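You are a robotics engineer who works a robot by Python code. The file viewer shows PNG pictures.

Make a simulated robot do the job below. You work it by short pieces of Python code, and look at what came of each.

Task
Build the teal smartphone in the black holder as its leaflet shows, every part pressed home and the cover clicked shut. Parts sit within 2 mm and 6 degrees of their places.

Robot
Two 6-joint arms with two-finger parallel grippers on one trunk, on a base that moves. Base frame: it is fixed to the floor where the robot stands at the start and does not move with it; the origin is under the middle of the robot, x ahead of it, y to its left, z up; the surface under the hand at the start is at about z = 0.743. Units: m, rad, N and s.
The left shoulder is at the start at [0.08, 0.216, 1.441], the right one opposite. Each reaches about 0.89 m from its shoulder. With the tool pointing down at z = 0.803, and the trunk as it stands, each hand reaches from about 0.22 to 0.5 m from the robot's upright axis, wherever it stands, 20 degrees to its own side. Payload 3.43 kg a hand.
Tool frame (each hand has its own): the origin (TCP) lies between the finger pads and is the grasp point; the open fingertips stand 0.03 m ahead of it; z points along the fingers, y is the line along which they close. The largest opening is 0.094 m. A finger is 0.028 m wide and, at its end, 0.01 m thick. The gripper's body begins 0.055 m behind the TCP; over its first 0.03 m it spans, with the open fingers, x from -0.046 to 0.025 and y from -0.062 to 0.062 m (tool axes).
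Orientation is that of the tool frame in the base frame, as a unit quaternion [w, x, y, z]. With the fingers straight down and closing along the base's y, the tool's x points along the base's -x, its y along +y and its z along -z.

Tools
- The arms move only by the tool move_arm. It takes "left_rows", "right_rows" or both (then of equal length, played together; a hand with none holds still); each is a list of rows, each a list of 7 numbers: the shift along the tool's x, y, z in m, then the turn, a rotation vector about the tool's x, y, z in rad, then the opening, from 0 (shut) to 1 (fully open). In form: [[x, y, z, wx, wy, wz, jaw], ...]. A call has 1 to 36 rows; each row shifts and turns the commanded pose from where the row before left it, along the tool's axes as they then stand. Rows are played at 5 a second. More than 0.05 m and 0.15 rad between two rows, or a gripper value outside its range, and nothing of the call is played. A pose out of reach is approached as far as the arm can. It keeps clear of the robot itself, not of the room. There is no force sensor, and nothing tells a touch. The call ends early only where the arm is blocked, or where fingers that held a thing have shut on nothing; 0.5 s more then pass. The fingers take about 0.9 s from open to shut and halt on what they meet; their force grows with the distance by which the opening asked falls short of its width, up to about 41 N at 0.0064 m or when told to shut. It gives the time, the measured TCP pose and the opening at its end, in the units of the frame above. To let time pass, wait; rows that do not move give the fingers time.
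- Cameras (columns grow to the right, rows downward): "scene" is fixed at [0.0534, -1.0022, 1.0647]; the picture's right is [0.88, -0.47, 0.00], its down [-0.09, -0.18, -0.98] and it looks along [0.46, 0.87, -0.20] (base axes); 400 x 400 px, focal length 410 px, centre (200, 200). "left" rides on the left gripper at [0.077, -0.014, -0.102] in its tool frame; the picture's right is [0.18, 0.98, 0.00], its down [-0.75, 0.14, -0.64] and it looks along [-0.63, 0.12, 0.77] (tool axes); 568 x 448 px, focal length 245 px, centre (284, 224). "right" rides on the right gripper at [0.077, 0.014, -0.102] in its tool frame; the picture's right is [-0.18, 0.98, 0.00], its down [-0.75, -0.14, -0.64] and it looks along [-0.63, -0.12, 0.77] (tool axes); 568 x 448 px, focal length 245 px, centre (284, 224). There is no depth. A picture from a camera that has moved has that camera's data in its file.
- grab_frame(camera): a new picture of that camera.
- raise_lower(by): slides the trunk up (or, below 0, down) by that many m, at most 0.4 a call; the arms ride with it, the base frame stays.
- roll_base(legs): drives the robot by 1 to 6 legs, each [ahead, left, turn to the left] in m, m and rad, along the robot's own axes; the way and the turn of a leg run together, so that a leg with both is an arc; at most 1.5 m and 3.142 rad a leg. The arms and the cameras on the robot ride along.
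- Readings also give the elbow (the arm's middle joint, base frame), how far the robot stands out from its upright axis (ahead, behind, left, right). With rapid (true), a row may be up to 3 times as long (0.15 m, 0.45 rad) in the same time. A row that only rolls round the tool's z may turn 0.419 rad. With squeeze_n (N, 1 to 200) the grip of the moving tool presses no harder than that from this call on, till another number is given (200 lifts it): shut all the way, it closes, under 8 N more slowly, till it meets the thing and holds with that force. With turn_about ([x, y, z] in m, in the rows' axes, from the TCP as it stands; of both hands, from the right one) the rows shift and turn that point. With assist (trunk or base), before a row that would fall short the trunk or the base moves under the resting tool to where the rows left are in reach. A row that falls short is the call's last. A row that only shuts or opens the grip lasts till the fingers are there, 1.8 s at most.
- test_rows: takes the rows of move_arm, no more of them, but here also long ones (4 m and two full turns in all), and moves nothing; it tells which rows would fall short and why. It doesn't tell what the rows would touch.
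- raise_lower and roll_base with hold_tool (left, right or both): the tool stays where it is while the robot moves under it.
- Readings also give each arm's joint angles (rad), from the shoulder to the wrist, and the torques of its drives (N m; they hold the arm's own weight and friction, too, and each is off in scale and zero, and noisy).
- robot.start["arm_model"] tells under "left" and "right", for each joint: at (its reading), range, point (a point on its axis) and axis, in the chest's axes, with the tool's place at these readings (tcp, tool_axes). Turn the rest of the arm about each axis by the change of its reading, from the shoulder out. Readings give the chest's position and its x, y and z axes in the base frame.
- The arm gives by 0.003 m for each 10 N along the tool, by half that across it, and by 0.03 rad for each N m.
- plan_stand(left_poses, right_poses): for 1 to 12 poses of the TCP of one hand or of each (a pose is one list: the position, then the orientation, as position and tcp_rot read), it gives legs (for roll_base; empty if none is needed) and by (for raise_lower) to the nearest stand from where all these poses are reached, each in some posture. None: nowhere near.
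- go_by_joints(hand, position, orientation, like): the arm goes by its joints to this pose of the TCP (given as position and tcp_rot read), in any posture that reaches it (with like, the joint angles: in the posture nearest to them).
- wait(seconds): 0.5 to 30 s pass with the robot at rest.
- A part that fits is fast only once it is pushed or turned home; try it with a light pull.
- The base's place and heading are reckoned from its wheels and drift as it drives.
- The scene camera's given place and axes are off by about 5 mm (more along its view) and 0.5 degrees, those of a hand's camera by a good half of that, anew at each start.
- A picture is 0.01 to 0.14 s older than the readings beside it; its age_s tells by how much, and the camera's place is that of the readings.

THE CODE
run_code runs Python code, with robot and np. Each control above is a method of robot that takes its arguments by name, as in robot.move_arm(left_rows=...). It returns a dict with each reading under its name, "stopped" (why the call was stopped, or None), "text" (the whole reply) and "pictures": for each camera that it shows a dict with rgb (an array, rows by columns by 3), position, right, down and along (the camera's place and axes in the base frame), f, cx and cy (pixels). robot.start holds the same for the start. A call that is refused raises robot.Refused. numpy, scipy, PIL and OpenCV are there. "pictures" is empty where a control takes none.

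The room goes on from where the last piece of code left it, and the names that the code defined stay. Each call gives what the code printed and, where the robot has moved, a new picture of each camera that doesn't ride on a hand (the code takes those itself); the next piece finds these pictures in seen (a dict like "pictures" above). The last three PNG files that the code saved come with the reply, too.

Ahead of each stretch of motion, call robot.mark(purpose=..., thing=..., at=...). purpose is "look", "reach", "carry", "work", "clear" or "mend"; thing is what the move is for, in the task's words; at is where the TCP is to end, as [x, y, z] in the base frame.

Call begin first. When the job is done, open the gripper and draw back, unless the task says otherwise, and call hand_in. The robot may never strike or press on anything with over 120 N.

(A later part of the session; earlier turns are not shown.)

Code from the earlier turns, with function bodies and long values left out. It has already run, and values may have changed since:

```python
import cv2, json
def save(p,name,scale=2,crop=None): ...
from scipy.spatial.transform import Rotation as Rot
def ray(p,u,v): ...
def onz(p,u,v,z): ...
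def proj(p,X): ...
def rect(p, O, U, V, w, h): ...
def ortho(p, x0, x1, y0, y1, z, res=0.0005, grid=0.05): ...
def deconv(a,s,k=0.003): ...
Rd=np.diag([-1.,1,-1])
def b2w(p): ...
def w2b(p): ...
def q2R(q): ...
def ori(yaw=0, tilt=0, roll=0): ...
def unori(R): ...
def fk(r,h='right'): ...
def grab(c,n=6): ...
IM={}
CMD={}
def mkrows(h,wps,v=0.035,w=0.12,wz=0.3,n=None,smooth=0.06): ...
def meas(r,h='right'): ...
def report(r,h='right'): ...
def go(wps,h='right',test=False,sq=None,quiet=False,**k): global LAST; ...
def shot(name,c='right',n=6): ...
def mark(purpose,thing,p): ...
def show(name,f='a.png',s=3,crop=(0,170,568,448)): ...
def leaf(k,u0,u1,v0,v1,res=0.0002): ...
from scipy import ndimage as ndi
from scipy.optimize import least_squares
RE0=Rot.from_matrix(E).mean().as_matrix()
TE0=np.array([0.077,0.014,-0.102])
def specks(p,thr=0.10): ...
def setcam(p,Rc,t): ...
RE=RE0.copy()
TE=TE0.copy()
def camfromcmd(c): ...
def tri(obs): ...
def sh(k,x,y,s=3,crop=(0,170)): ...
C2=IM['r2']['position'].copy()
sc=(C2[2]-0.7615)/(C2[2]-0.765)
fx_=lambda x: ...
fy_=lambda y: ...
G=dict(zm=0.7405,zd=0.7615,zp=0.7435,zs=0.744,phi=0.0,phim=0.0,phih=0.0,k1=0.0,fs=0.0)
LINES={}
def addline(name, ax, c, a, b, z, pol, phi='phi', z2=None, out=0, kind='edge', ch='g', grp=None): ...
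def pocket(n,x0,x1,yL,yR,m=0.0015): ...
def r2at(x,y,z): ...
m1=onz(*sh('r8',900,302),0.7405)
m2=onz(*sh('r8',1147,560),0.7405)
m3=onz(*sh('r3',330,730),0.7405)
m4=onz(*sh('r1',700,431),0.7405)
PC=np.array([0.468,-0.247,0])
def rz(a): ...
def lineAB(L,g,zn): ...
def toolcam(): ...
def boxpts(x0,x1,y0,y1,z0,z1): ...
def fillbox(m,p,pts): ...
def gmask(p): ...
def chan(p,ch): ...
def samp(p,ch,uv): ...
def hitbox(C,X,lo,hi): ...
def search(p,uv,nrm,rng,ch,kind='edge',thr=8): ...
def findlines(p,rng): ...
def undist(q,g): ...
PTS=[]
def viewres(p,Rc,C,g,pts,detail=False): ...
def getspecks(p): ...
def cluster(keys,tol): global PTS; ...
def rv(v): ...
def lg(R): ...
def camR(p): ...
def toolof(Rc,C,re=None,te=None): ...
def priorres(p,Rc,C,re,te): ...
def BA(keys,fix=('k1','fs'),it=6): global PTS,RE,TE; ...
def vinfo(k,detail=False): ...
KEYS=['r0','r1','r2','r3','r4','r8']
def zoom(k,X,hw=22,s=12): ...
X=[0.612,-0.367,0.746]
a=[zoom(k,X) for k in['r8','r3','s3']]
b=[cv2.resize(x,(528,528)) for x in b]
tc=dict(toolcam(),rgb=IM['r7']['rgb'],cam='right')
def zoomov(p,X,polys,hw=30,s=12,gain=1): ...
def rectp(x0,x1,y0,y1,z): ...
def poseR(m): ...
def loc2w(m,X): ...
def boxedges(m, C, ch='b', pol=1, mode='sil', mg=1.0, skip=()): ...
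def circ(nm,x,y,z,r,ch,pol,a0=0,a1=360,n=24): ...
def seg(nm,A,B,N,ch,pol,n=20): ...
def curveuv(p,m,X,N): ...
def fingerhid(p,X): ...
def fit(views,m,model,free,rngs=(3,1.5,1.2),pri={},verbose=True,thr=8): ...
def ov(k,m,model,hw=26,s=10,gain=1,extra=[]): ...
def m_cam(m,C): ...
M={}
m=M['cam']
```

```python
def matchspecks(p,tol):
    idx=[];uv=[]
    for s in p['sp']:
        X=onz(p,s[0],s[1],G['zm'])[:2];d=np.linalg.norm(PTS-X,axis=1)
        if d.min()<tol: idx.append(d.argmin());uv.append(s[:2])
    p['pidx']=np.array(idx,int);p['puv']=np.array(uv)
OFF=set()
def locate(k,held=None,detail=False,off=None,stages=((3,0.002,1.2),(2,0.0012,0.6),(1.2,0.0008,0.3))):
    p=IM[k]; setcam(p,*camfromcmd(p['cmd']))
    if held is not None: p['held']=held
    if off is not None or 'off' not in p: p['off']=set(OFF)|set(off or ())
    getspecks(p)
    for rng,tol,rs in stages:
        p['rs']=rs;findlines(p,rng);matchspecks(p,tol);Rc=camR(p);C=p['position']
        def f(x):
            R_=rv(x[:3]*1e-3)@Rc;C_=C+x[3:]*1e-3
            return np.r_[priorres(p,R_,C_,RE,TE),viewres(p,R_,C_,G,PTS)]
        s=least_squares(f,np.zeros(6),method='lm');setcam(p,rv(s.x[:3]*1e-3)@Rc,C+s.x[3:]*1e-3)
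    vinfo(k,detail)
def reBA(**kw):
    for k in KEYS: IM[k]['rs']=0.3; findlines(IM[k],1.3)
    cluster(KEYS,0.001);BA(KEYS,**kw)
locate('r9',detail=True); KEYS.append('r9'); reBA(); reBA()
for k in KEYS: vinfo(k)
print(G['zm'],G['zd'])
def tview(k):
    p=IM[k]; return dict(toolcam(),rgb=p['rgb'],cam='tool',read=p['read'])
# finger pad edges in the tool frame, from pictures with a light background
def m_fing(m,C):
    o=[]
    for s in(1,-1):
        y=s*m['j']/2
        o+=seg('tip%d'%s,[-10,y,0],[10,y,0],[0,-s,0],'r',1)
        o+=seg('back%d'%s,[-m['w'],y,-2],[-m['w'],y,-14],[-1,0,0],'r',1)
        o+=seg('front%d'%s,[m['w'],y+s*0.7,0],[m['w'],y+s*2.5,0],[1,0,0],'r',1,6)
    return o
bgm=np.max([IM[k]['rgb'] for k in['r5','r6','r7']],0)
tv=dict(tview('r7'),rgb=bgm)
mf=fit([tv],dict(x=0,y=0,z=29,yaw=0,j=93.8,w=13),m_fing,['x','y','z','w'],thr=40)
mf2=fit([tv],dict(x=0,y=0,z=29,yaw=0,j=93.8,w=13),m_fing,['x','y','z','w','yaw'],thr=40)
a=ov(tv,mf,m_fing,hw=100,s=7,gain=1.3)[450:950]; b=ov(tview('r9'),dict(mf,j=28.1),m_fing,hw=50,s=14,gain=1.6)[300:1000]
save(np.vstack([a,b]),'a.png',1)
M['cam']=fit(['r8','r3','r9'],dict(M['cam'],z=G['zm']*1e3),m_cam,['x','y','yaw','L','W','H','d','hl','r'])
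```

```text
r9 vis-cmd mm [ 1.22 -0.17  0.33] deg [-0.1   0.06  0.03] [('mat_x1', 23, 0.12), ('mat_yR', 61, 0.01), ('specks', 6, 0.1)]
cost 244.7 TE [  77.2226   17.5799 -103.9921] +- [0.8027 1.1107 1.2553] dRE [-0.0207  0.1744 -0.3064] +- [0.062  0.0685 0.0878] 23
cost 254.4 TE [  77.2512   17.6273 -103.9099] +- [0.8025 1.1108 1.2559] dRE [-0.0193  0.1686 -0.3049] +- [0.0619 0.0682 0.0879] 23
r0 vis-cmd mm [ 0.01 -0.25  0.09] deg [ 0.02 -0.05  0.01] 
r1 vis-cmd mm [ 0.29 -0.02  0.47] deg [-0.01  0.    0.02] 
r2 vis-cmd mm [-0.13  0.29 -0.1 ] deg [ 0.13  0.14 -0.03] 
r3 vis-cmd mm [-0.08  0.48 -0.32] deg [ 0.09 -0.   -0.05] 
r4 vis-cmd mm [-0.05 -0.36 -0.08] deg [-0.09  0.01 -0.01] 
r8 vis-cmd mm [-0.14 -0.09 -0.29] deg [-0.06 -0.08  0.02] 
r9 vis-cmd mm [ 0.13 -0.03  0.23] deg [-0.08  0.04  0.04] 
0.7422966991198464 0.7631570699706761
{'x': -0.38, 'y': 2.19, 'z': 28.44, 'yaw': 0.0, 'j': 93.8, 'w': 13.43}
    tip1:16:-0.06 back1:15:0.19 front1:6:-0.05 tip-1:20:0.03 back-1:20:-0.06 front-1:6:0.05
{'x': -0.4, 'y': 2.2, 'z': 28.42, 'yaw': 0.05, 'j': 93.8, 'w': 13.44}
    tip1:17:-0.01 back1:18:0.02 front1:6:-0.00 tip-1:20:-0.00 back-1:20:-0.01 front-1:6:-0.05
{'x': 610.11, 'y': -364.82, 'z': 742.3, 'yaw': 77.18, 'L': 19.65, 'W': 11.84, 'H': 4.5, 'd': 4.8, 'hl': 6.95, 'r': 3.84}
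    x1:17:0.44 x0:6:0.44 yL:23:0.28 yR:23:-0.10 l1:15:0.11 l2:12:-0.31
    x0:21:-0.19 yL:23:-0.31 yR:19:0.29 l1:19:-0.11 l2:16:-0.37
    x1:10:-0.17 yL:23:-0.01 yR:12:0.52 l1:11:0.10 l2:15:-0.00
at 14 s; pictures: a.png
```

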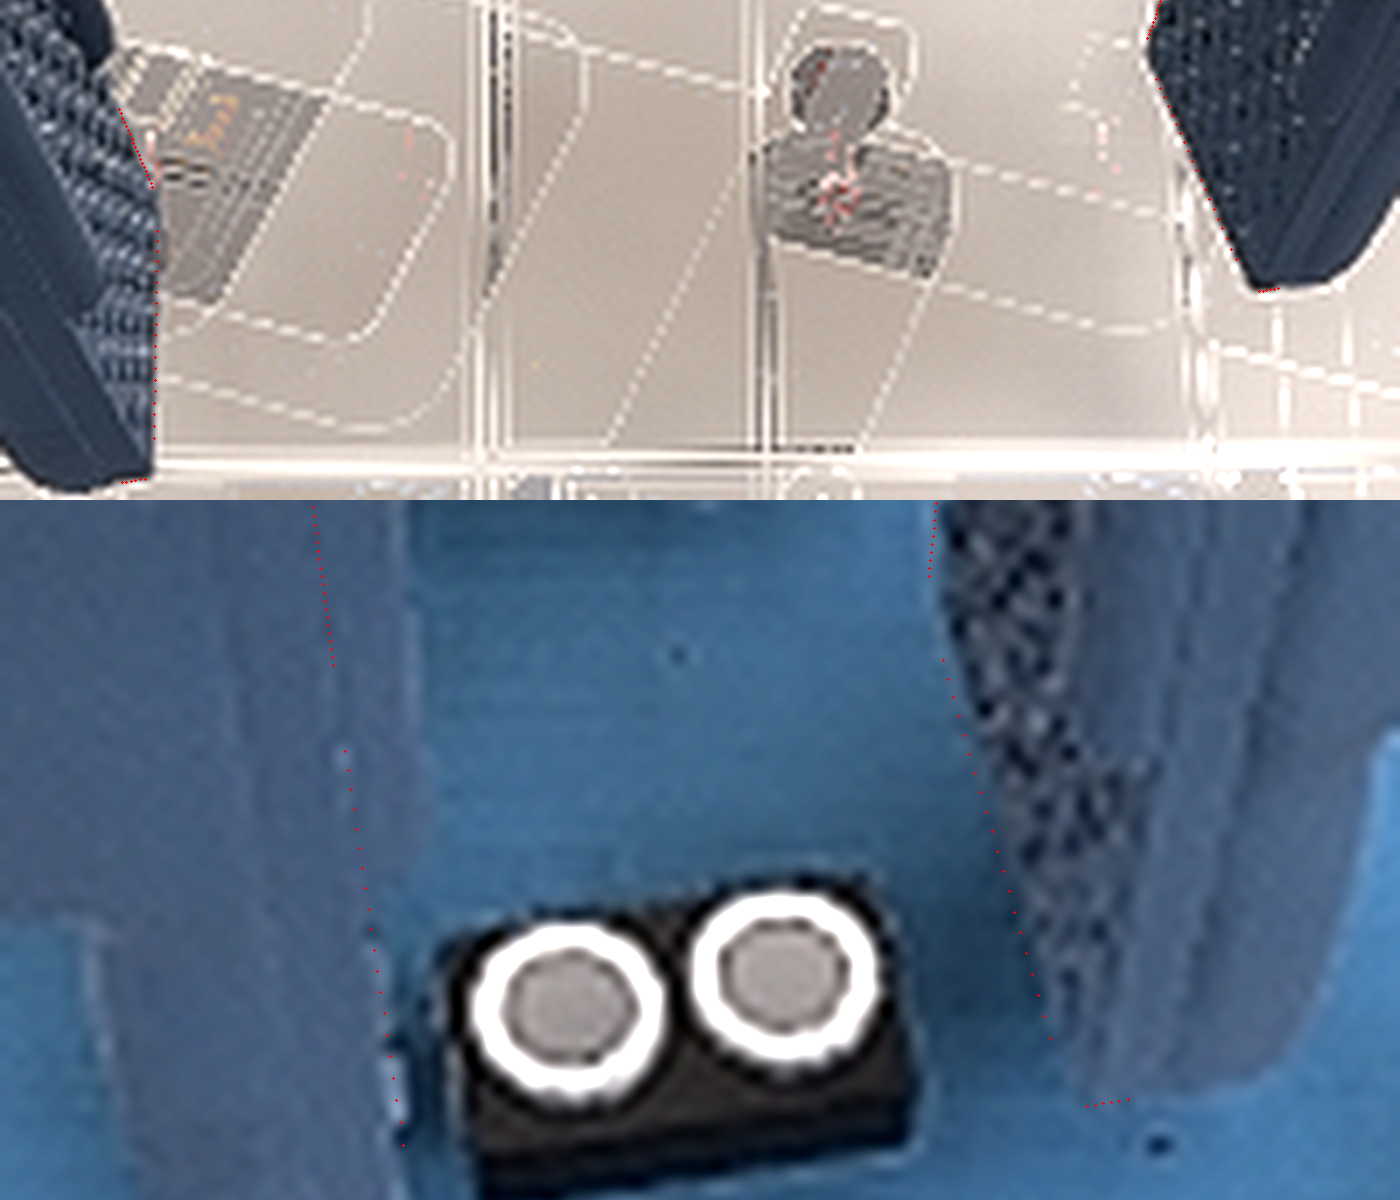

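```python
import inspect
TE0=np.array([0.0777,0.0154,-0.1027]); TESD=0.0003
def BA(keys,fix=('k1','fs'),it=5):
    global RE,TE,PTS
    gn=[n for n in G if n not in fix]; ng=len(gn)
    for _ in range(it):
        npt=len(PTS)*2; N=6+ng+npt+6*len(keys); H=np.zeros((N,N));b=np.zeros(N);cost=0
        for vi,k in enumerate(keys):
            p=IM[k];Rc=camR(p);C=p['position']
            used={'zm','k1','fs'}|{x for name,zn,q in p['lobs'] for x in(LINES[name]['c'],zn,LINES[name]['phi'])}
            gi=[i for i,n in enumerate(gn) if n in used]
            def f(x,dp=(0,0)):
                g=dict(G)
                for a,i in enumerate(gi): g[gn[i]]+=x[12+a]
                R_=rv(x[:3])@Rc;C_=C+x[3:6]
                return np.r_[priorres(p,R_,C_,rv(x[6:9])@RE,TE+x[9:12]),viewres(p,R_,C_,g,PTS+dp)]
            n=12+len(gi);z=np.zeros(n);r0=f(z);J=np.array([(f(np.eye(n)[i]*1e-7)-r0)/1e-7 for i in range(n)]).T
            m=len(p['pidx']);Jp=np.zeros((len(r0),2*m))
            for a,dp in enumerate([(1e-7,0),(0,1e-7)]):
                d=(f(z,dp)-r0)/1e-7
                for i in range(m): o=len(r0)-2*m+2*i; Jp[o:o+2,2*i+a]=d[o:o+2]
            J=np.c_[J,Jp]; idx=np.r_[6+ng+npt+6*vi+np.arange(6),np.arange(6),6+np.array(gi,int),(6+ng+2*p['pidx'][:,None]+np.arange(2)).ravel()].astype(int)
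            H[np.ix_(idx,idx)]+=J.T@J;b[idx]+=J.T@r0;cost+=r0@r0
        w=np.r_[[1/0.005]*3,[1/TESD]*3]; H[:6,:6]+=np.diag(w**2); b[:6]+=w**2*np.r_[lg(RE@RE0.T),TE-TE0]
        H[np.diag_indices(N)]+=1e3
        dx=-np.linalg.solve(H,b)
        RE=rv(dx[:3])@RE;TE=TE+dx[3:6]
        for i,n in enumerate(gn): G[n]+=float(dx[6+i])
        PTS=PTS+dx[6+ng:6+ng+npt].reshape(-1,2)
        for vi,k in enumerate(keys):
            x=dx[6+ng+npt+6*vi:][:6];p=IM[k];setcam(p,rv(x[:3])@camR(p),p['position']+x[3:])
    sd=np.sqrt(np.diag(np.linalg.inv(H)))
    print('cost',round(cost,1),'TE',TE*1e3,'+-',sd[3:6]*1e3,'dRE',np.degrees(lg(RE@RE0.T)),'+-',np.degrees(sd[:3]),len(PTS),{k:(round(G[k],5),round(sd[6+gn.index(k)],5)) for k in('k1','fs') if k in gn})
reBA(fix=()); G['k1']=G['fs']=0.0; BA(KEYS); reBA()
for k in KEYS: vinfo(k)
def pG(): print(' '.join('%s=%.2f'%(k,v*1e3) for k,v in G.items()))
pG()
M['cam']=m=fit(['r8','r3','r9'],dict(x=610.4,y=-365.1,z=G['zm']*1e3,yaw=77.3,L=20.2,W=11.5,H=5.5,d=5,hl=7.8,r=3.2),m_cam,['x','y','yaw','L','W','H','d','hl','r'],rngs=(2,1.5,1.2))
save(np.hstack([ov(k,m,m_cam,gain=1.5) for k in['r8','r3','r9']]),'b.png',1)
# heights at the holder
a=[ortho(IM[k],0.43,0.505,-0.325,-0.26,G['zd'],res=0.000125,grid=0.01) for k in ['r1','r2','r3']]
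save(np.hstack(a),'a.png',1)
```

```text
cost 264.8 TE [  77.6771   15.5771 -102.7969] +- [0.287  0.2922 0.2935] dRE [-0.0352  0.1724 -0.2755] +- [0.0618 0.0792 0.084 ] 23 {'k1': (3e-05, np.float64(0.00064)), 'fs': (0.00029, np.float64(0.00216))}
cost 264.8 TE [  77.6705   15.5728 -102.7954] +- [0.2822 0.2906 0.293 ] dRE [-0.0354  0.1786 -0.2753] +- [0.0612 0.0672 0.0838] 23 {}
cost 249.9 TE [  77.6689   15.5731 -102.7972] +- [0.2822 0.2906 0.293 ] dRE [-0.0297  0.1831 -0.277 ] +- [0.0612 0.0674 0.0838] 23 {}
r0 vis-cmd mm [-0.06 -0.17  0.09] deg [ 0.03 -0.05  0.01] 
r1 vis-cmd mm [0.27 0.1  0.46] deg [-0.02  0.01  0.02] 
r2 vis-cmd mm [-0.19  0.32 -0.1 ] deg [ 0.13  0.13 -0.03] 
r3 vis-cmd mm [-0.09  0.45 -0.28] deg [ 0.09 -0.01 -0.06] 
r4 vis-cmd mm [-0.36 -0.43 -0.16] deg [-0.11  0.07 -0.03] 
r8 vis-cmd mm [-0.29 -0.07 -0.29] deg [-0.06 -0.07  0.02] 
r9 vis-cmd mm [ 0.73 -0.19  0.29] deg [-0.09  0.02  0.04] 
zm=741.27 zd=762.12 zp=744.78 zs=744.00 phi=5.71 phim=5.16 phih=5.39 k1=0.00 fs=0.00 bat_x0=445.23 bat_x1=487.64 bat_yL=-203.89 bat_yR=-261.23 cam_x0=469.16 cam_x1=490.11 cam_yL=-293.32 cam_yR=-305.62 fc_x0=457.64 fc_x1=467.07 fc_yL=-294.83 fc_yR=-304.25 ear_x0=441.68 ear_x1=455.59 ear_yL=-294.81 ear_yR=-304.04 mot_x0=479.62 mot_x1=492.68 mot_yL=-187.43 mot_yR=-198.82 sim_x1=461.64 sim_yL=-269.79 sim_yR=-286.28 deck_x0=438.84 deck_x1=495.98 deck_yL=-179.95 deck_yR=-310.12 pl_x1=504.23 pl_x0=428.65 pl_yL=-159.77 pl_yR=-330.24 mat_x1=678.08 mat_x0=404.12 mat_yR=-436.75 mat_yL=-53.17
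{'x': 610.04, 'y': -364.94, 'z': 741.27, 'yaw': 77.04, 'L': 20.42, 'W': 11.45, 'H': 5.87, 'd': 4.98, 'hl': 7.77, 'r': 3.17}
    x1:24:0.29 x0:24:0.01 yL:24:0.30 yR:24:-0.02 l1:24:0.10 l2:24:0.09
    x1:24:-0.50 x0:22:-0.12 yL:24:-0.30 yR:23:-0.33 l1:24:-0.20 l2:24:-0.21
    x1:24:-0.00 x0:24:0.05 yL:24:-0.05 yR:23:0.27 l1:24:0.00 l2:24:-0.00
at 14 s; pictures: b.png, a.png
```

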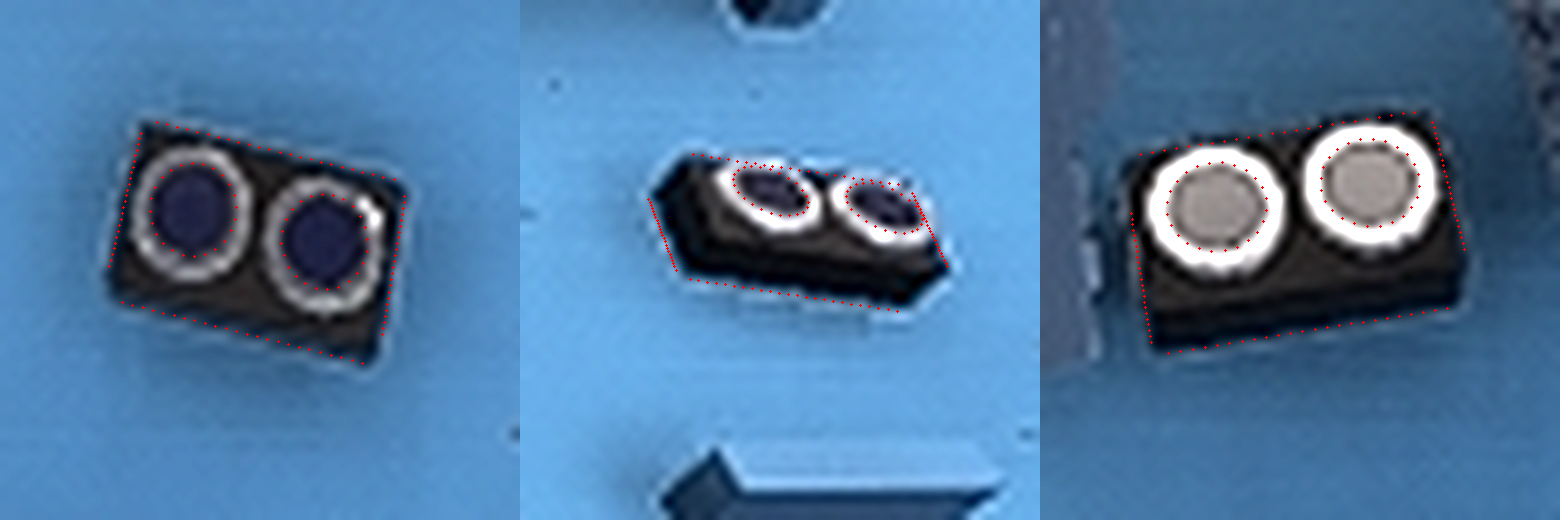

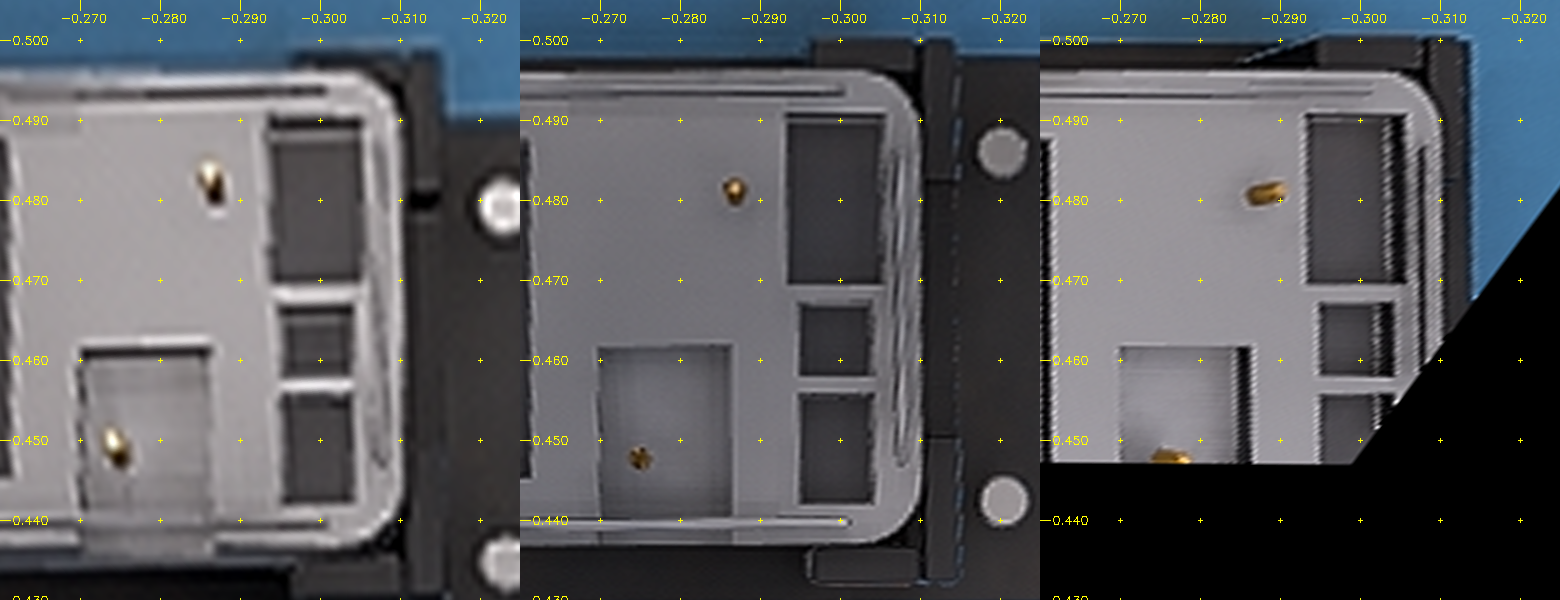

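```python
def verr(k):
    p=IM[k];t,R=toolof(camR(p),p['position']); c=p['cmd']
    return (t+R@[0,0,.03])-(c['p']+c['R']@[0,0,.03]),R@c['R'].T
def jaw(j,sq=None,h='right'): return go([(None,None,j)],h=h,n=1,sq=sq)
def tip2tcp(tip,R): return np.asarray(tip,float)-R@[0,0,0.03]
e,dR=verr('r9'); m=M['cam']
R=ori(m['yaw']-90); tip=np.array([m['x'],m['y'],m['z']+3.2])/1e3
mark('reach','twin camera',tip2tcp(tip,R))
go([(tip2tcp(tip-e,R),R,0.026)],v=0.008)
jaw(0,sq=20); shot('r10'); locate('r10',held=(-.007,.007,-.011,.011,.024,.034),detail=True)
m2=fit(['r10'],m,m_cam,['x','y','yaw'],rngs=(2,1.2))
save(ov('r10',m2,m_cam,hw=40,s=14,gain=1.4),'a.png',1)
```

```text
t 14.9 stopped: None cmd [ 0.6093 -0.3647  0.7742] [-13.  -0.   0.] | fk-cmd mm [ 0.7 -0.5  0.1] read-cmd [ 1.  -1.4 -2.2] drot [-0.11  0.12 -0.16] open 0.025 tq [0.03, 18.25, 0.02, 8.58, 0.01, -0.09, 0.02]
t 15.8 stopped: None cmd [ 0.6093 -0.3647  0.7742] [-13.  -0.   0.] | fk-cmd mm [ 0.5 -0.4 -0.4] read-cmd [ 1.3 -1.5 -2.5] drot [ 0.    0.23 -0.16] open 0.0203 tq [0.19, 18.82, 0.01, 7.89, 0.08, 0.1, -0.01]
r10 vis-cmd mm [ 1.17  0.38 -0.54] deg [-0.06  0.14 -0.16] [('mat_x1', 23, 0.11), ('mat_yR', 63, 0.01), ('specks', 11, 0.11)]
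{'x': 610.69, 'y': -364.71, 'z': 741.27, 'yaw': 76.62, 'L': 20.42, 'W': 11.45, 'H': 5.87, 'd': 4.98, 'hl': 7.77, 'r': 3.17}
    yL:23:0.01 yR:14:0.20 l1:20:-0.01 l2:24:0.03
at 16 s; pictures: scene, a.png
```

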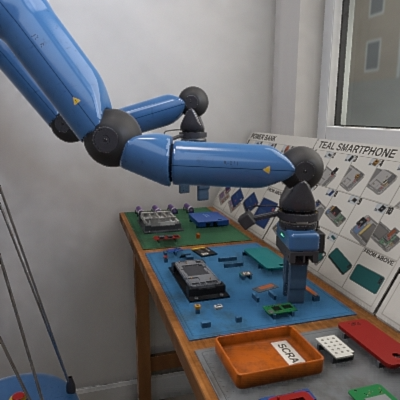

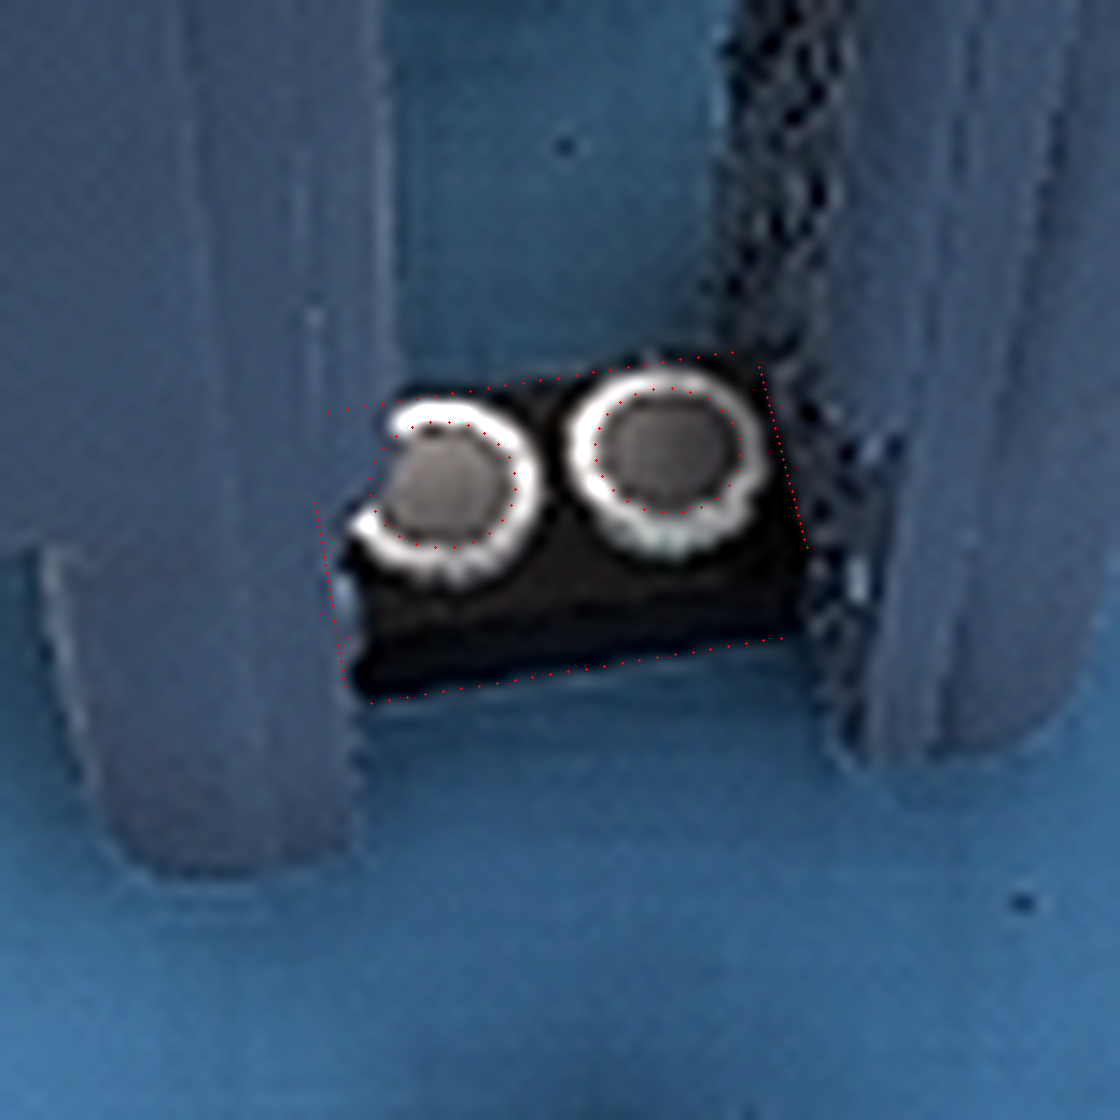

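```python
def vtool(k): p=IM[k]; return toolof(camR(p),p['position'])
def mpos(m): return np.array([m['x'],m['y'],m['z']])*1e-3
def inhand(k,m):
    t,R=vtool(k); ih=(R.T@(mpos(m)-t),R.T@poseR(m))
    print('inhand mm',(ih[0]*1e3).round(2),'ypr',Rot.from_matrix(Rd@ih[1]).as_euler('ZYX',degrees=True).round(2)); return ih
def partat(k,ih,m):
    t,R=vtool(k);p=(t+R@ih[0])*1e3;a=Rot.from_matrix(R@ih[1]).as_euler('ZYX',degrees=True)
    return dict(m,x=p[0],y=p[1],z=p[2],yaw=a[0],ry=a[1],rx=a[2])
def toolfor(m,ih):
    R=poseR(m)@ih[1].T; return mpos(m)-R@ih[0],R
def corr(t,R,k=None,gain=1.0):
    if k is None: return t,R
    e,dR=verr(k); tip=t+R@[0,0,.03]-gain*e; R2=rv(-gain*lg(dR))@R
    return tip2tcp(tip,R2),R2
def ph(x,y,z): return PC+rz(G['phi'])@(np.array([x,y,z])-PC)
def pcen(n): return ph((G[n+'_x0']+G[n+'_x1'])/2,(G[n+'_yL']+G[n+'_yR'])/2,G['zd'])
def ppoly(n): return np.array([ph(*X) for X in rectp(G[n+'_x0'],G[n+'_x1'],G[n+'_yR'],G[n+'_yL'],G['zd'])])
def seat(n,m,dz=0,yaw=0):
    c=pcen(n)*1e3; return dict(m,x=c[0],y=c[1],z=c[2]+dz,yaw=np.degrees(G['phi'])+yaw,rx=0,ry=0)
def up(d): return np.array([0,0,d])
def cur(): return CMD['right']['p'].copy()
IH=inhand('r10',m2)
t,R=toolfor(seat('cam',m2,2.5),IH); print(t,unori(R))
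mark('carry','twin camera',t-up(0.005))
go([(cur()+up(0.02),None,None),(cur()+[-0.03,0.015,0.045],ori(-30),None),(t+up(0.02),R,None),(t,R,None)],v=0.025,w=0.135)
shot('r11'); HELD=(-.007,.007,-.011,.011,.024,.034); locate('r11',held=HELD,detail=True)
m3=fit(['r11'],partat('r11',IH,m2),m_cam,['x','y','yaw'],rngs=(2,1.2)); inhand('r11',m3); print(pcen('cam'))
show('r11'); save(ov('r11',m3,m_cam,hw=40,s=14,gain=1.4,extra=[(ppoly('cam'),(0,255,0))]),'b.png',1)
```

```text
inhand mm [-0.36 -0.29 32.37] ypr [89.74 -0.09 -0.12]
[ 0.4803 -0.2991  0.797 ] [-89.4091  -0.1196  -0.0904]
t 19.0 stopped: None cmd [ 0.4803 -0.2991  0.797 ] [-89.4  -0.1  -0.1] | fk-cmd mm [-0.5  0.1  0.6] read-cmd [-0.2  0.3 -0.9] drot [-0.19 -0.18 -0.01] open 0.0203 tq [-0.13, 10.17, 0.1, 8.73, 0.02, -0.05, 0.02]
r11 vis-cmd mm [1.03 1.59 0.35] deg [-0.06  0.03 -0.05] [('bat_x1', 16, -0.16), ('sim_x1', 4, -0.01), ('sim_yL', 20, -0.05), ('sim_yR', 8, -0.07), ('deck_x0', 58, -0.38), ('pl_x1', 87, -0.09), ('mat_x1', 21, -0.07), ('mat_x0', 32, 0.12), ('specks', 13, 0.16)]
{'x': 480.98, 'y': -297.71, 'z': 764.98, 'yaw': 0.21, 'L': 20.42, 'W': 11.45, 'H': 5.87, 'd': 4.98, 'hl': 7.77, 'r': 3.17, 'ry': 0.03, 'rx': -0.06}
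    yL:20:0.73 yR:14:0.13 l1:20:-0.12 l2:24:0.02
inhand mm [-0.22 -0.25 32.37] ypr [89.67 -0.09 -0.12]
[ 0.4799 -0.2994  0.7621]
at 19 s; pictures: scene, a.png, b.png
```

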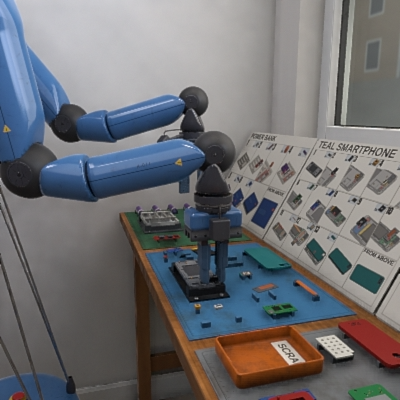

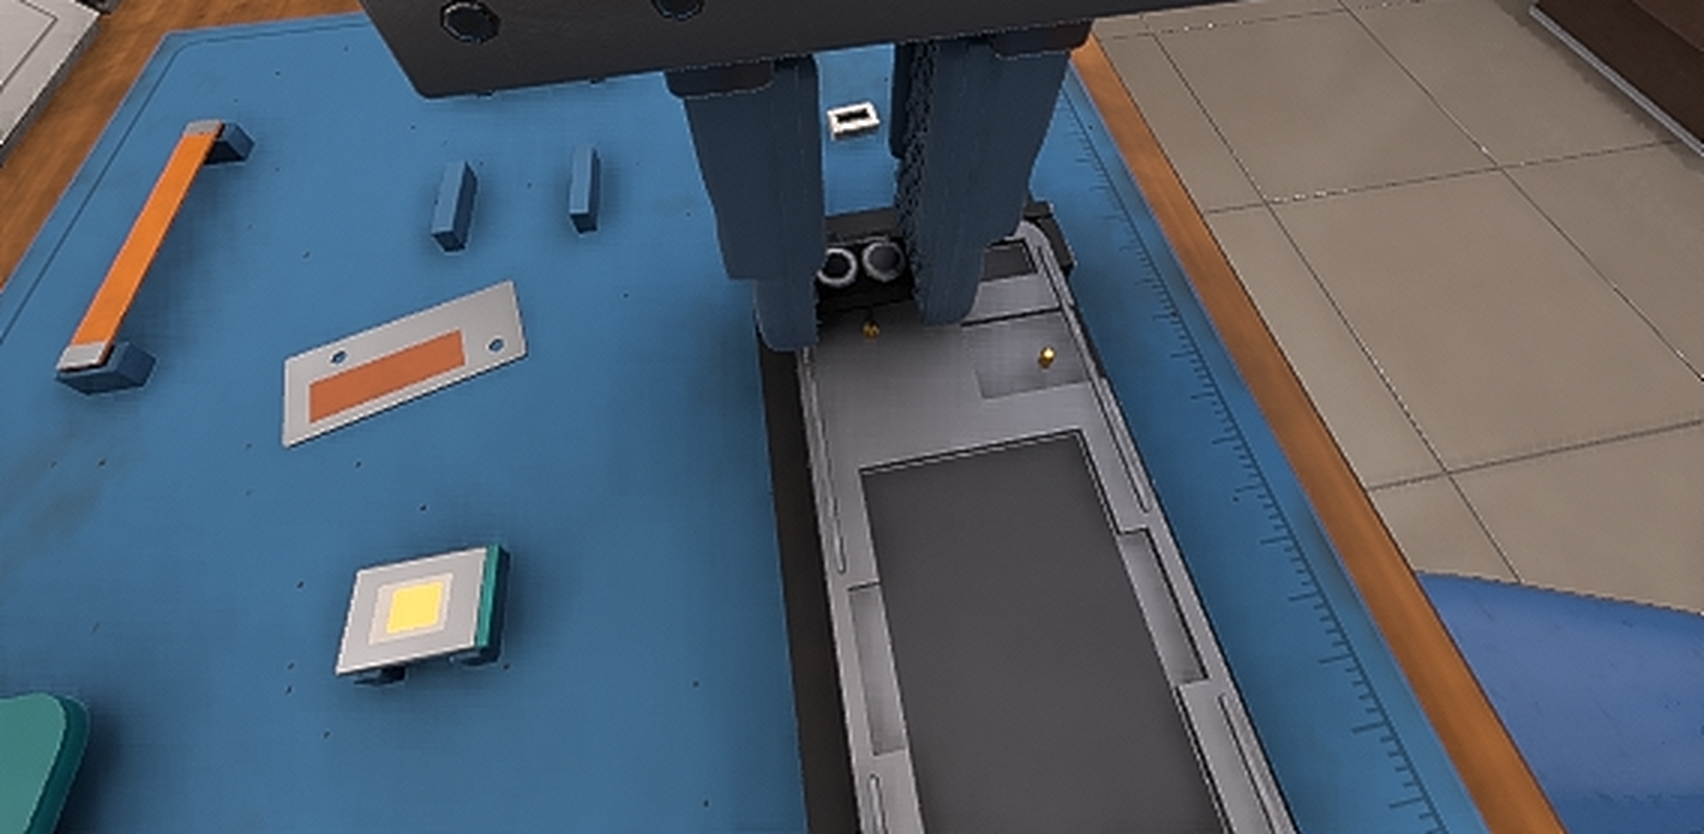

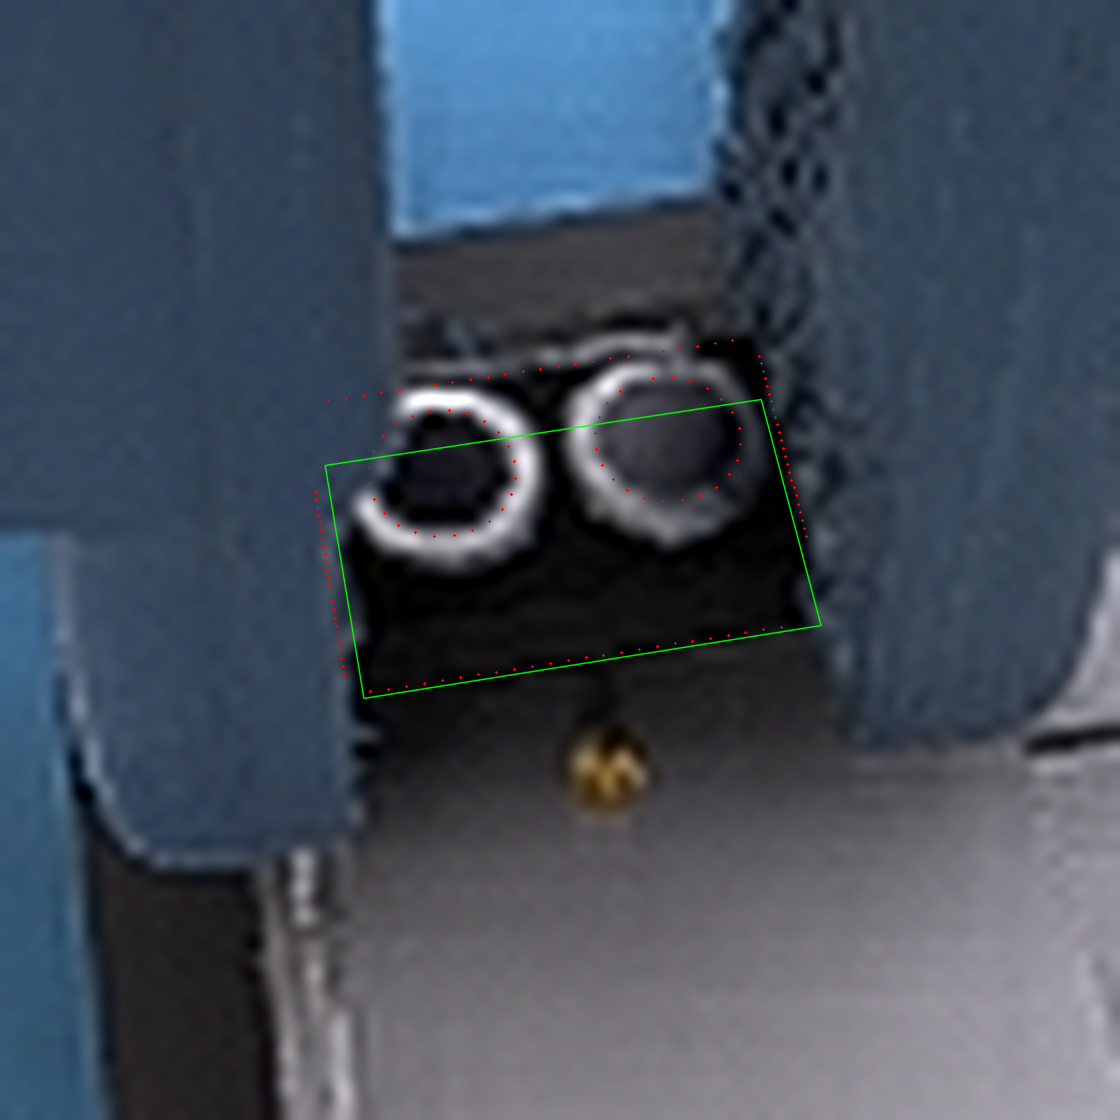

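```python
TIPC=RE.T@(np.array([0,0,.03])-TE0)
def BA(keys,fix=('k1','fs'),it=5):
    global RE,TE,PTS
    gn=[n for n in G if n not in fix]; ng=len(gn)
    for _ in range(it):
        npt=len(PTS)*2; N=6+ng+npt+6*len(keys); H=np.zeros((N,N));b=np.zeros(N);cost=0
        for vi,k in enumerate(keys):
            p=IM[k];Rc=camR(p);C=p['position']
            used={'zm','k1','fs'}|{x for name,zn,q in p['lobs'] for x in(LINES[name]['c'],zn,LINES[name]['phi'])}
            gi=[i for i,n in enumerate(gn) if n in used]
            def f(x,dp=(0,0)):
                g=dict(G)
                for a,i in enumerate(gi): g[gn[i]]+=x[12+a]
                R_=rv(x[:3])@Rc;C_=C+x[3:6]
                return np.r_[priorres(p,R_,C_,rv(x[6:9])@RE,TE+x[9:12]),viewres(p,R_,C_,g,PTS+dp)]
            n=12+len(gi);z=np.zeros(n);r0=f(z);J=np.array([(f(np.eye(n)[i]*1e-7)-r0)/1e-7 for i in range(n)]).T
            m=len(p['pidx']);Jp=np.zeros((len(r0),2*m))
            for a,dp in enumerate([(1e-7,0),(0,1e-7)]):
                d=(f(z,dp)-r0)/1e-7
                for i in range(m): o=len(r0)-2*m+2*i; Jp[o:o+2,2*i+a]=d[o:o+2]
            J=np.c_[J,Jp]; idx=np.r_[6+ng+npt+6*vi+np.arange(6),np.arange(6),6+np.array(gi,int),(6+ng+2*p['pidx'][:,None]+np.arange(2)).ravel()].astype(int)
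            H[np.ix_(idx,idx)]+=J.T@J;b[idx]+=J.T@r0;cost+=r0@r0
        def f(x):
            re=rv(x[:3])@RE; return np.r_[lg(re@RE0.T)/0.005,(re.T@(np.array([0,0,.03])-TE-x[3:])-TIPC)/0.00005]
        r0=f(np.zeros(6));J=np.array([(f(np.eye(6)[i]*1e-7)-r0)/1e-7 for i in range(6)]).T;H[:6,:6]+=J.T@J;b[:6]+=J.T@r0
        H[np.diag_indices(N)]+=1e3
        dx=-np.linalg.solve(H,b)
        RE=rv(dx[:3])@RE;TE=TE+dx[3:6]
        for i,n in enumerate(gn): G[n]+=float(dx[6+i])
        PTS=PTS+dx[6+ng:6+ng+npt].reshape(-1,2)
        for vi,k in enumerate(keys):
            x=dx[6+ng+npt+6*vi:][:6];p=IM[k];setcam(p,rv(x[:3])@camR(p),p['position']+x[3:])
    print('cost',round(cost,1),'TE',TE*1e3,'dRE',np.degrees(lg(RE@RE0.T)),len(PTS))
KEYS+=['r10','r11']; reBA(); reBA()
for k in KEYS: vinfo(k,k=='r11')
pG()
def orthov(k,x0,x1,y0,y1,z,res=0.000125,polys=[],lines=True,gain=1,grid=0.01):
    im=np.clip(ortho(IM[k],x0,x1,y0,y1,z,res,grid)*float(gain),0,255).astype(np.uint8);C=IM[k]['position']
    def px(X):
        X=np.array(X);X=C+(X-C)*((z-C[2])/(X[:,2]-C[2]))[:,None]
        return (np.c_[(y1-X[:,1])/res,(x1-X[:,0])/res]*16).astype(np.int32)
    if lines:
        for n,L in LINES.items():
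            if L['z']=='zd': cv2.polylines(im,[px(lineAB(L,G,'zd'))],False,(0,255,0),1,cv2.LINE_AA,4)
    for P_,col in polys: cv2.polylines(im,[px(P_)],True,col,1,cv2.LINE_AA,4)
    return im
save(np.vstack([orthov(k,0.432,0.502,-0.32,-0.175,G['zd'],0.0001) for k in['r2','r11']]),'a.png',1)
```

```text
cost 322.6 TE [  77.6375   15.5371 -102.7426] dRE [ 0.0113  0.2196 -0.2503] 26
cost 321.8 TE [  77.6481   15.5222 -102.7379] dRE [ 0.006   0.2151 -0.2519] 26
r0 vis-cmd mm [-0.06 -0.15  0.03] deg [ 0.02 -0.05  0.02] 
r1 vis-cmd mm [ 0.21 -0.01  0.54] deg [-0.01  0.01  0.03] 
r2 vis-cmd mm [-0.41  0.11 -0.04] deg [ 0.15  0.12 -0.01] 
r3 vis-cmd mm [-0.31  0.02 -0.32] deg [ 0.1  -0.01 -0.04] 
r4 vis-cmd mm [-0.57 -0.63 -0.32] deg [-0.16  0.1  -0.04] 
r8 vis-cmd mm [-0.66 -0.12 -0.22] deg [-0.06 -0.04  0.06] 
r9 vis-cmd mm [ 0.34 -0.38  0.43] deg [-0.07 -0.02  0.07] 
r10 vis-cmd mm [ 0.78  0.18 -0.39] deg [-0.03  0.09 -0.12] 
r11 vis-cmd mm [0.71 0.99 0.3 ] deg [-0.07 -0.06 -0.01] [('bat_x1', 17, -0.03), ('sim_x1', 4, -0.01), ('sim_yL', 20, 0.01), ('sim_yR', 9, -0.04), ('deck_x0', 60, 0.01), ('mat_x1', 21, -0.07), ('mat_x0', 35, 0.08), ('specks', 15, 0.08)]
zm=741.50 zd=762.38 zp=745.06 zs=744.00 phi=5.55 phim=5.10 phih=5.30 k1=0.00 fs=0.00 bat_x0=444.96 bat_x1=487.16 bat_yL=-204.40 bat_yR=-261.64 cam_x0=468.86 cam_x1=489.74 cam_yL=-293.68 cam_yR=-306.02 fc_x0=457.36 fc_x1=466.73 fc_yL=-295.19 fc_yR=-304.59 ear_x0=441.40 ear_x1=455.28 ear_yL=-295.16 ear_yR=-304.38 mot_x0=479.27 mot_x1=492.68 mot_yL=-187.98 mot_yR=-199.32 sim_x1=461.32 sim_yL=-270.19 sim_yR=-286.66 deck_x0=438.19 deck_x1=495.62 deck_yL=-180.52 deck_yR=-310.46 pl_x1=503.86 pl_x0=428.40 pl_yL=-160.38 pl_yR=-330.57 mat_x1=677.42 mat_x0=403.93 mat_yR=-436.96 mat_yL=-53.97
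at 19 s; pictures: a.png
```

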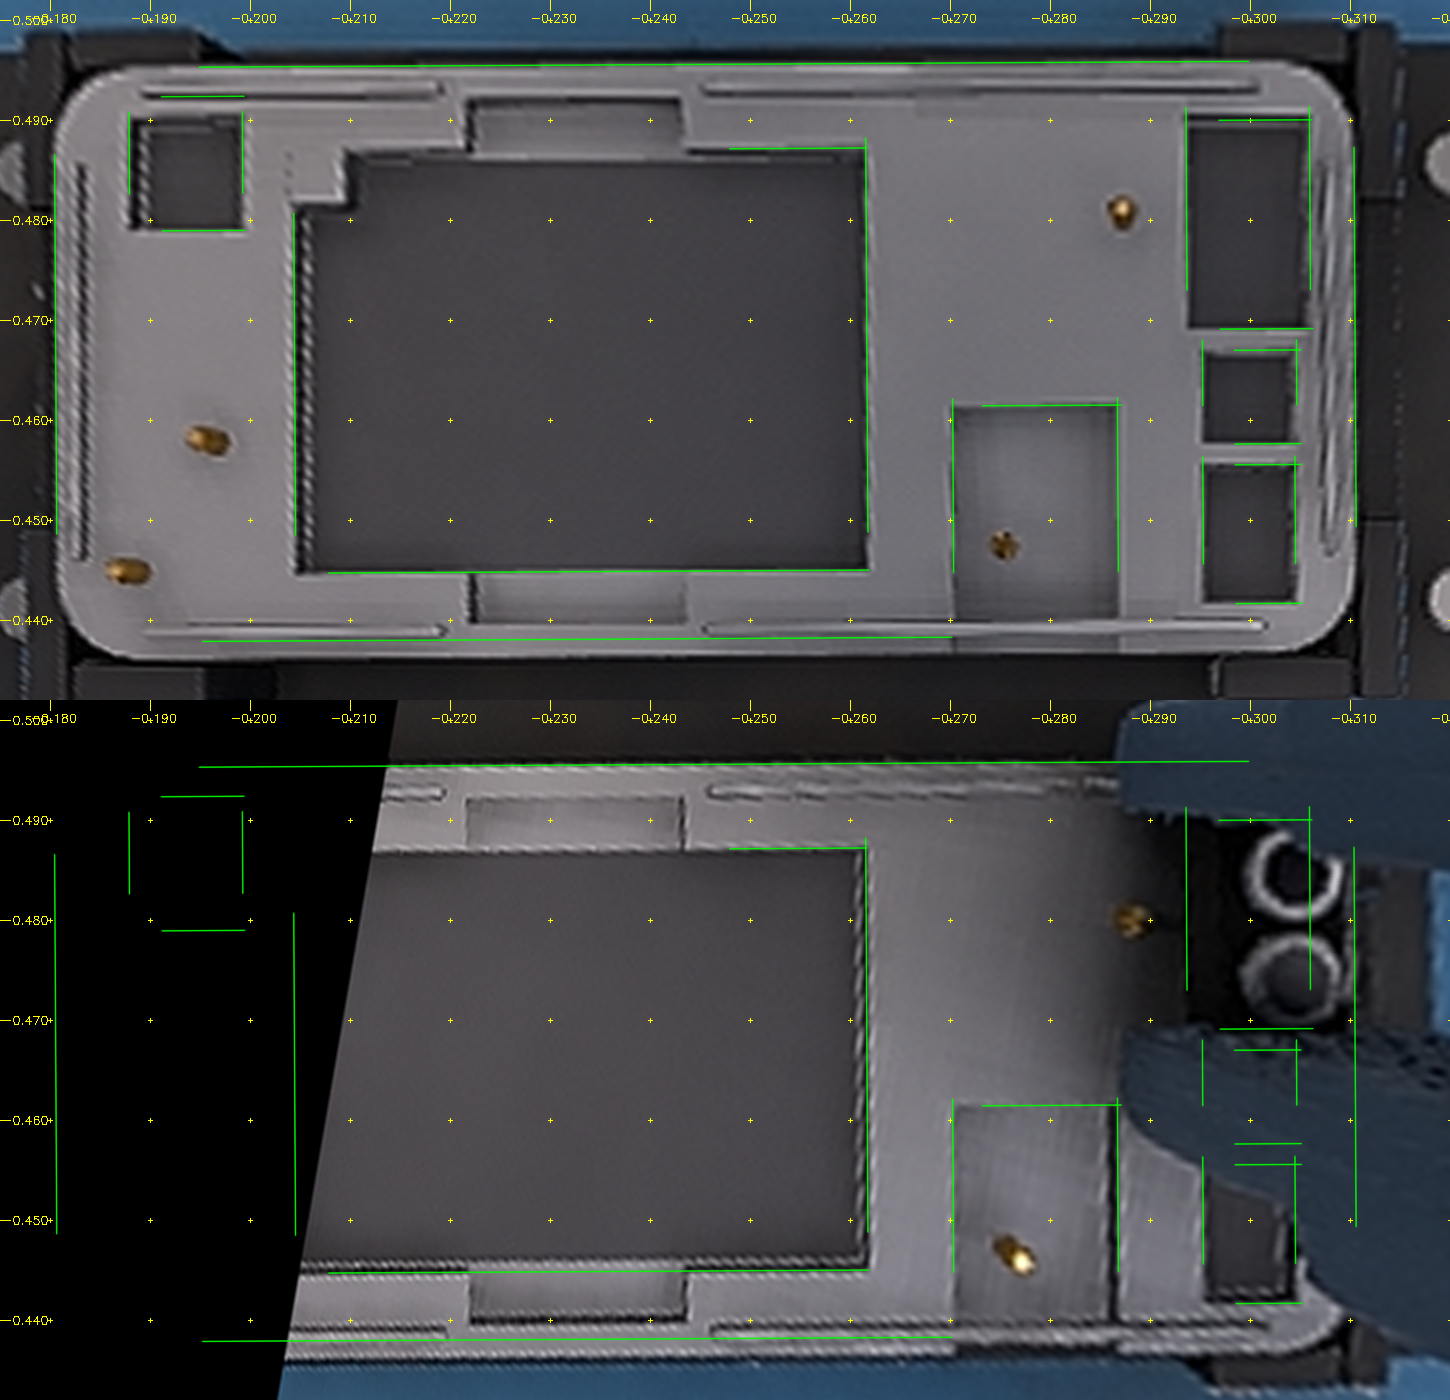

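```python
G['deck_x0']=0.4363;G['mot_x1']=0.4907;G['cam_x1']=0.4907
for n in['bat','cam','fc','ear','mot']:
    for s in['x0','x1']: LINES[n+'_'+s].update(a=G[n+'_yR']+0.0015,b=G[n+'_yL']-0.0015)
    for s in['yL','yR']: LINES[n+'_'+s].update(a=G[n+'_x0']+0.0015,b=G[n+'_x1']-0.0015)
LINES['bat_x1']['b']=-0.245;LINES['bat_yL']['b']=0.480;LINES['bat_x0']['b']=-0.245
addline('bat_x0#2',0,None,-0.2205,-0.206,'zd',-1);addline('bat_x1#2',0,None,-0.2205,-0.211,'zd',1)
LINES['sim_x1'].update(a=-0.285,b=-0.2717);LINES['sim_yL'].update(a=0.442,b=0.46);LINES['sim_yR'].update(a=0.442,b=0.46)
for s in['yL','yR']: LINES['deck_'+s].update(a=0.446,b=0.486)
LINES['deck_x0'].update(a=-0.268,b=-0.192);addline('deck_x0#2',0,None,-0.30,-0.289,'zd',1,out=-1)
reBA();reBA();pG()
for k in ['r0','r1','r11']: vinfo(k,True)
def prof(k,A,B,w,n=40,ch='g'):
    A=np.array(A);B=np.array(B);X=np.linspace(A,B,n)[:,None]+np.linspace(-1,1,21)[None,:,None]*np.array(w)
    return samp(IM[k],ch,proj(IM[k],X)).mean(1).round(0).astype(int)
for k in['r1','r2','r3']: print(k,prof(k,ph(0.487,-0.299,G['zd']),ph(0.492,-0.299,G['zd']),[0,0.003,0],26))
m2=fit(['r10'],dict(m2,z=G['zm']*1e3),m_cam,['x','y','yaw'],rngs=(2,1.2));IH=inhand('r10',m2);m3=partat('r11',IH,m2);print(m3,pcen('cam'))
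```

```text
cost 287.6 TE [  77.6476   15.5438 -102.7361] dRE [ 0.0163  0.2157 -0.2538] 26
cost 288.0 TE [  77.6452   15.5391 -102.7379] dRE [ 0.016   0.217  -0.2564] 26
zm=741.51 zd=762.37 zp=745.05 zs=744.00 phi=5.75 phim=5.27 phih=5.50 k1=0.00 fs=0.00 bat_x0=444.95 bat_x1=487.15 bat_yL=-204.41 bat_yR=-261.64 cam_x0=468.85 cam_x1=489.77 cam_yL=-293.68 cam_yR=-306.02 fc_x0=457.38 fc_x1=466.74 fc_yL=-295.18 fc_yR=-304.59 ear_x0=441.40 ear_x1=455.26 ear_yL=-295.16 ear_yR=-304.40 mot_x0=479.28 mot_x1=490.70 mot_yL=-187.99 mot_yR=-199.33 sim_x1=461.30 sim_yL=-270.19 sim_yR=-286.67 deck_x0=436.44 deck_x1=495.62 deck_yL=-180.54 deck_yR=-310.46 pl_x1=503.86 pl_x0=428.39 pl_yL=-160.40 pl_yR=-330.58 mat_x1=677.39 mat_x0=403.92 mat_yR=-437.00 mat_yL=-54.05
r0 vis-cmd mm [-0.06 -0.16  0.03] deg [ 0.02 -0.05  0.03] [('bat_x0', 18, -0.25), ('bat_x1', 18, -0.08), ('bat_yR', 49, -0.0), ('cam_x0', 11, 0.0), ('cam_x1', 10, -0.52), ('cam_yR', 23, -0.21), ('fc_x0', 8, 0.1), ('fc_x1', 8, 0.21), ('fc_yR', 7, 0.09), ('ear_x0', 7, 0.0), ('ear_x1', 7, 0.31), ('ear_yR', 13, -0.11), ('sim_x1', 16, 0.02), ('sim_yR', 22, -0.05), ('deck_x1', 87, -0.0), ('pl_x0', 120, -0.05), ('pl_yL', 36, 0.0), ('pl_yR', 87, 0.09), ('pl_x1#2', 9, -0.01), ('mat_x0', 106, 0.01), ('mat_yR', 21, -0.09), ('mat_yL', 47, 0.01), ('bat_x0#2', 9, 0.1), ('specks', 2, 0.15)]
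r1 vis-cmd mm [ 0.21 -0.01  0.58] deg [-0.01  0.02  0.03] [('bat_x0', 6, -0.01), ('bat_x1', 18, 0.12), ('bat_yR', 49, 0.01), ('cam_x0', 11, -0.11), ('cam_x1', 11, 0.13), ('cam_yR', 23, -0.1), ('fc_x0', 8, -0.21), ('fc_x1', 8, -0.2), ('fc_yR', 7, 0.1), ('ear_x0', 7, -0.11), ('ear_x1', 7, 0.2), ('ear_yR', 13, 0.1), ('sim_x1', 16, 0.01), ('sim_yR', 22, 0.0), ('deck_x1', 75, -0.01), ('pl_x0', 67, 0.08), ('pl_yL', 13, -0.02), ('pl_yR', 87, 0.0), ('pl_x1#2', 9, -0.01), ('mat_x0', 103, -0.0), ('mat_yR', 16, -0.08), ('mat_yL', 26, 0.11), ('specks', 1, 0.18)]
r11 vis-cmd mm [0.7  1.   0.34] deg [-0.09 -0.06 -0.02] [('bat_x1', 18, -0.11), ('sim_x1', 6, 0.03), ('sim_yL', 22, -0.01), ('sim_yR', 13, -0.02), ('deck_x0', 79, 0.01), ('mat_x1', 21, 0.01), ('mat_x0', 33, 0.08), ('bat_x1#2', 8, 0.05), ('deck_x0#2', 6, 0.05), ('specks', 15, 0.08)]
r1 [114 121 124 120 109  92  72  53  37  27  25  32  46  67  90 115 140 162 181 195 204 208 205 196 179 157]
r2 [ 51  50  49  50  50  49  43  38  38  50  70  87  85  61  35  28  54  99 138 149 136 116 109 119 130 129]
r3 [ 70  69  67  65  65  65  65  62  57  56  67  84  89  74  54  54  88 131 156 153 139 131 133 139 144 143]
{'x': 610.13, 'y': -365.0, 'z': 741.51, 'yaw': 76.61, 'L': 20.42, 'W': 11.45, 'H': 5.87, 'd': 4.98, 'hl': 7.77, 'r': 3.17}
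    yL:23:-0.01 yR:16:0.26 l1:20:-0.02 l2:24:0.02
inhand mm [-0.2  -0.43 32.29] ypr [89.69 -0.05 -0.09]
{'x': np.float64(480.5218124497975), 'y': np.float64(-298.29925780385685), 'z': np.float64(765.0431567986669), 'yaw': np.float64(0.2625548880351304), 'L': 20.418912941897403, 'W': 11.450192458125528, 'H': 5.866120052708027, 'd': 4.979096323256857, 'hl': 7.766793545000481, 'r': 3.1709127270798425, 'ry': np.float64(-0.018800188237527774), 'rx': np.float64(-0.053181811092112556)} [ 0.4796 -0.2998  0.7624]
at 19 s; pictures: none, as the robot has not moved
```

```python
G['cam_x1']=0.49025;G['ear_x1']=0.4554
for k in['r0','r1']: IM[k]['off']={'cam','fc','ear','mot'}
def fm(m): return ' '.join('%s=%.2f'%(k,m[k]) for k in('x','y','z','yaw','ry','rx') if k in m)
def dm(m,tg): return 'OFF '+' '.join('%s=%.2f'%(k,m.get(k,0)-tg.get(k,0)) for k in('x','y','z','yaw','ry','rx'))
TG=seat('cam',m2,0)
t,R=corr(*toolfor(dict(TG,z=TG['z']+0.9),IH),'r11')
go([(t,R,None)],n=2)
shot('r12');locate('r12',held=HELD,detail=True);print(dm(partat('r12',IH,m2),TG))
```

```text
t 19.6 stopped: None cmd [ 0.4796 -0.3006  0.7952] [-89.3  -0.2  -0.1] | fk-cmd mm [-0.   0.5  0.8] read-cmd [ 1.2 -0.5  0.9] drot [-0.24 -0.2  -0.08] open 0.0203 tq [0.82, 8.22, 0.02, 7.27, -0.39, -0.12, -0.01]
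r12 vis-cmd mm [1.79 1.52 0.89] deg [-0.16 -0.16 -0.21] [('bat_x1', 18, -0.27), ('sim_x1', 10, -0.16), ('sim_yL', 22, 0.32), ('sim_yR', 14, 0.21), ('deck_x0', 78, 0.06), ('pl_x1', 25, -0.11), ('mat_x1', 21, -0.09), ('mat_x0', 46, 0.37), ('bat_x1#2', 7, -0.31), ('deck_x0#2', 8, -0.07), ('specks', 10, 0.14)]
OFF x=1.15 y=0.48 z=1.45 yaw=-0.20 ry=-0.10 rx=-0.07
at 20 s; pictures: scene
```

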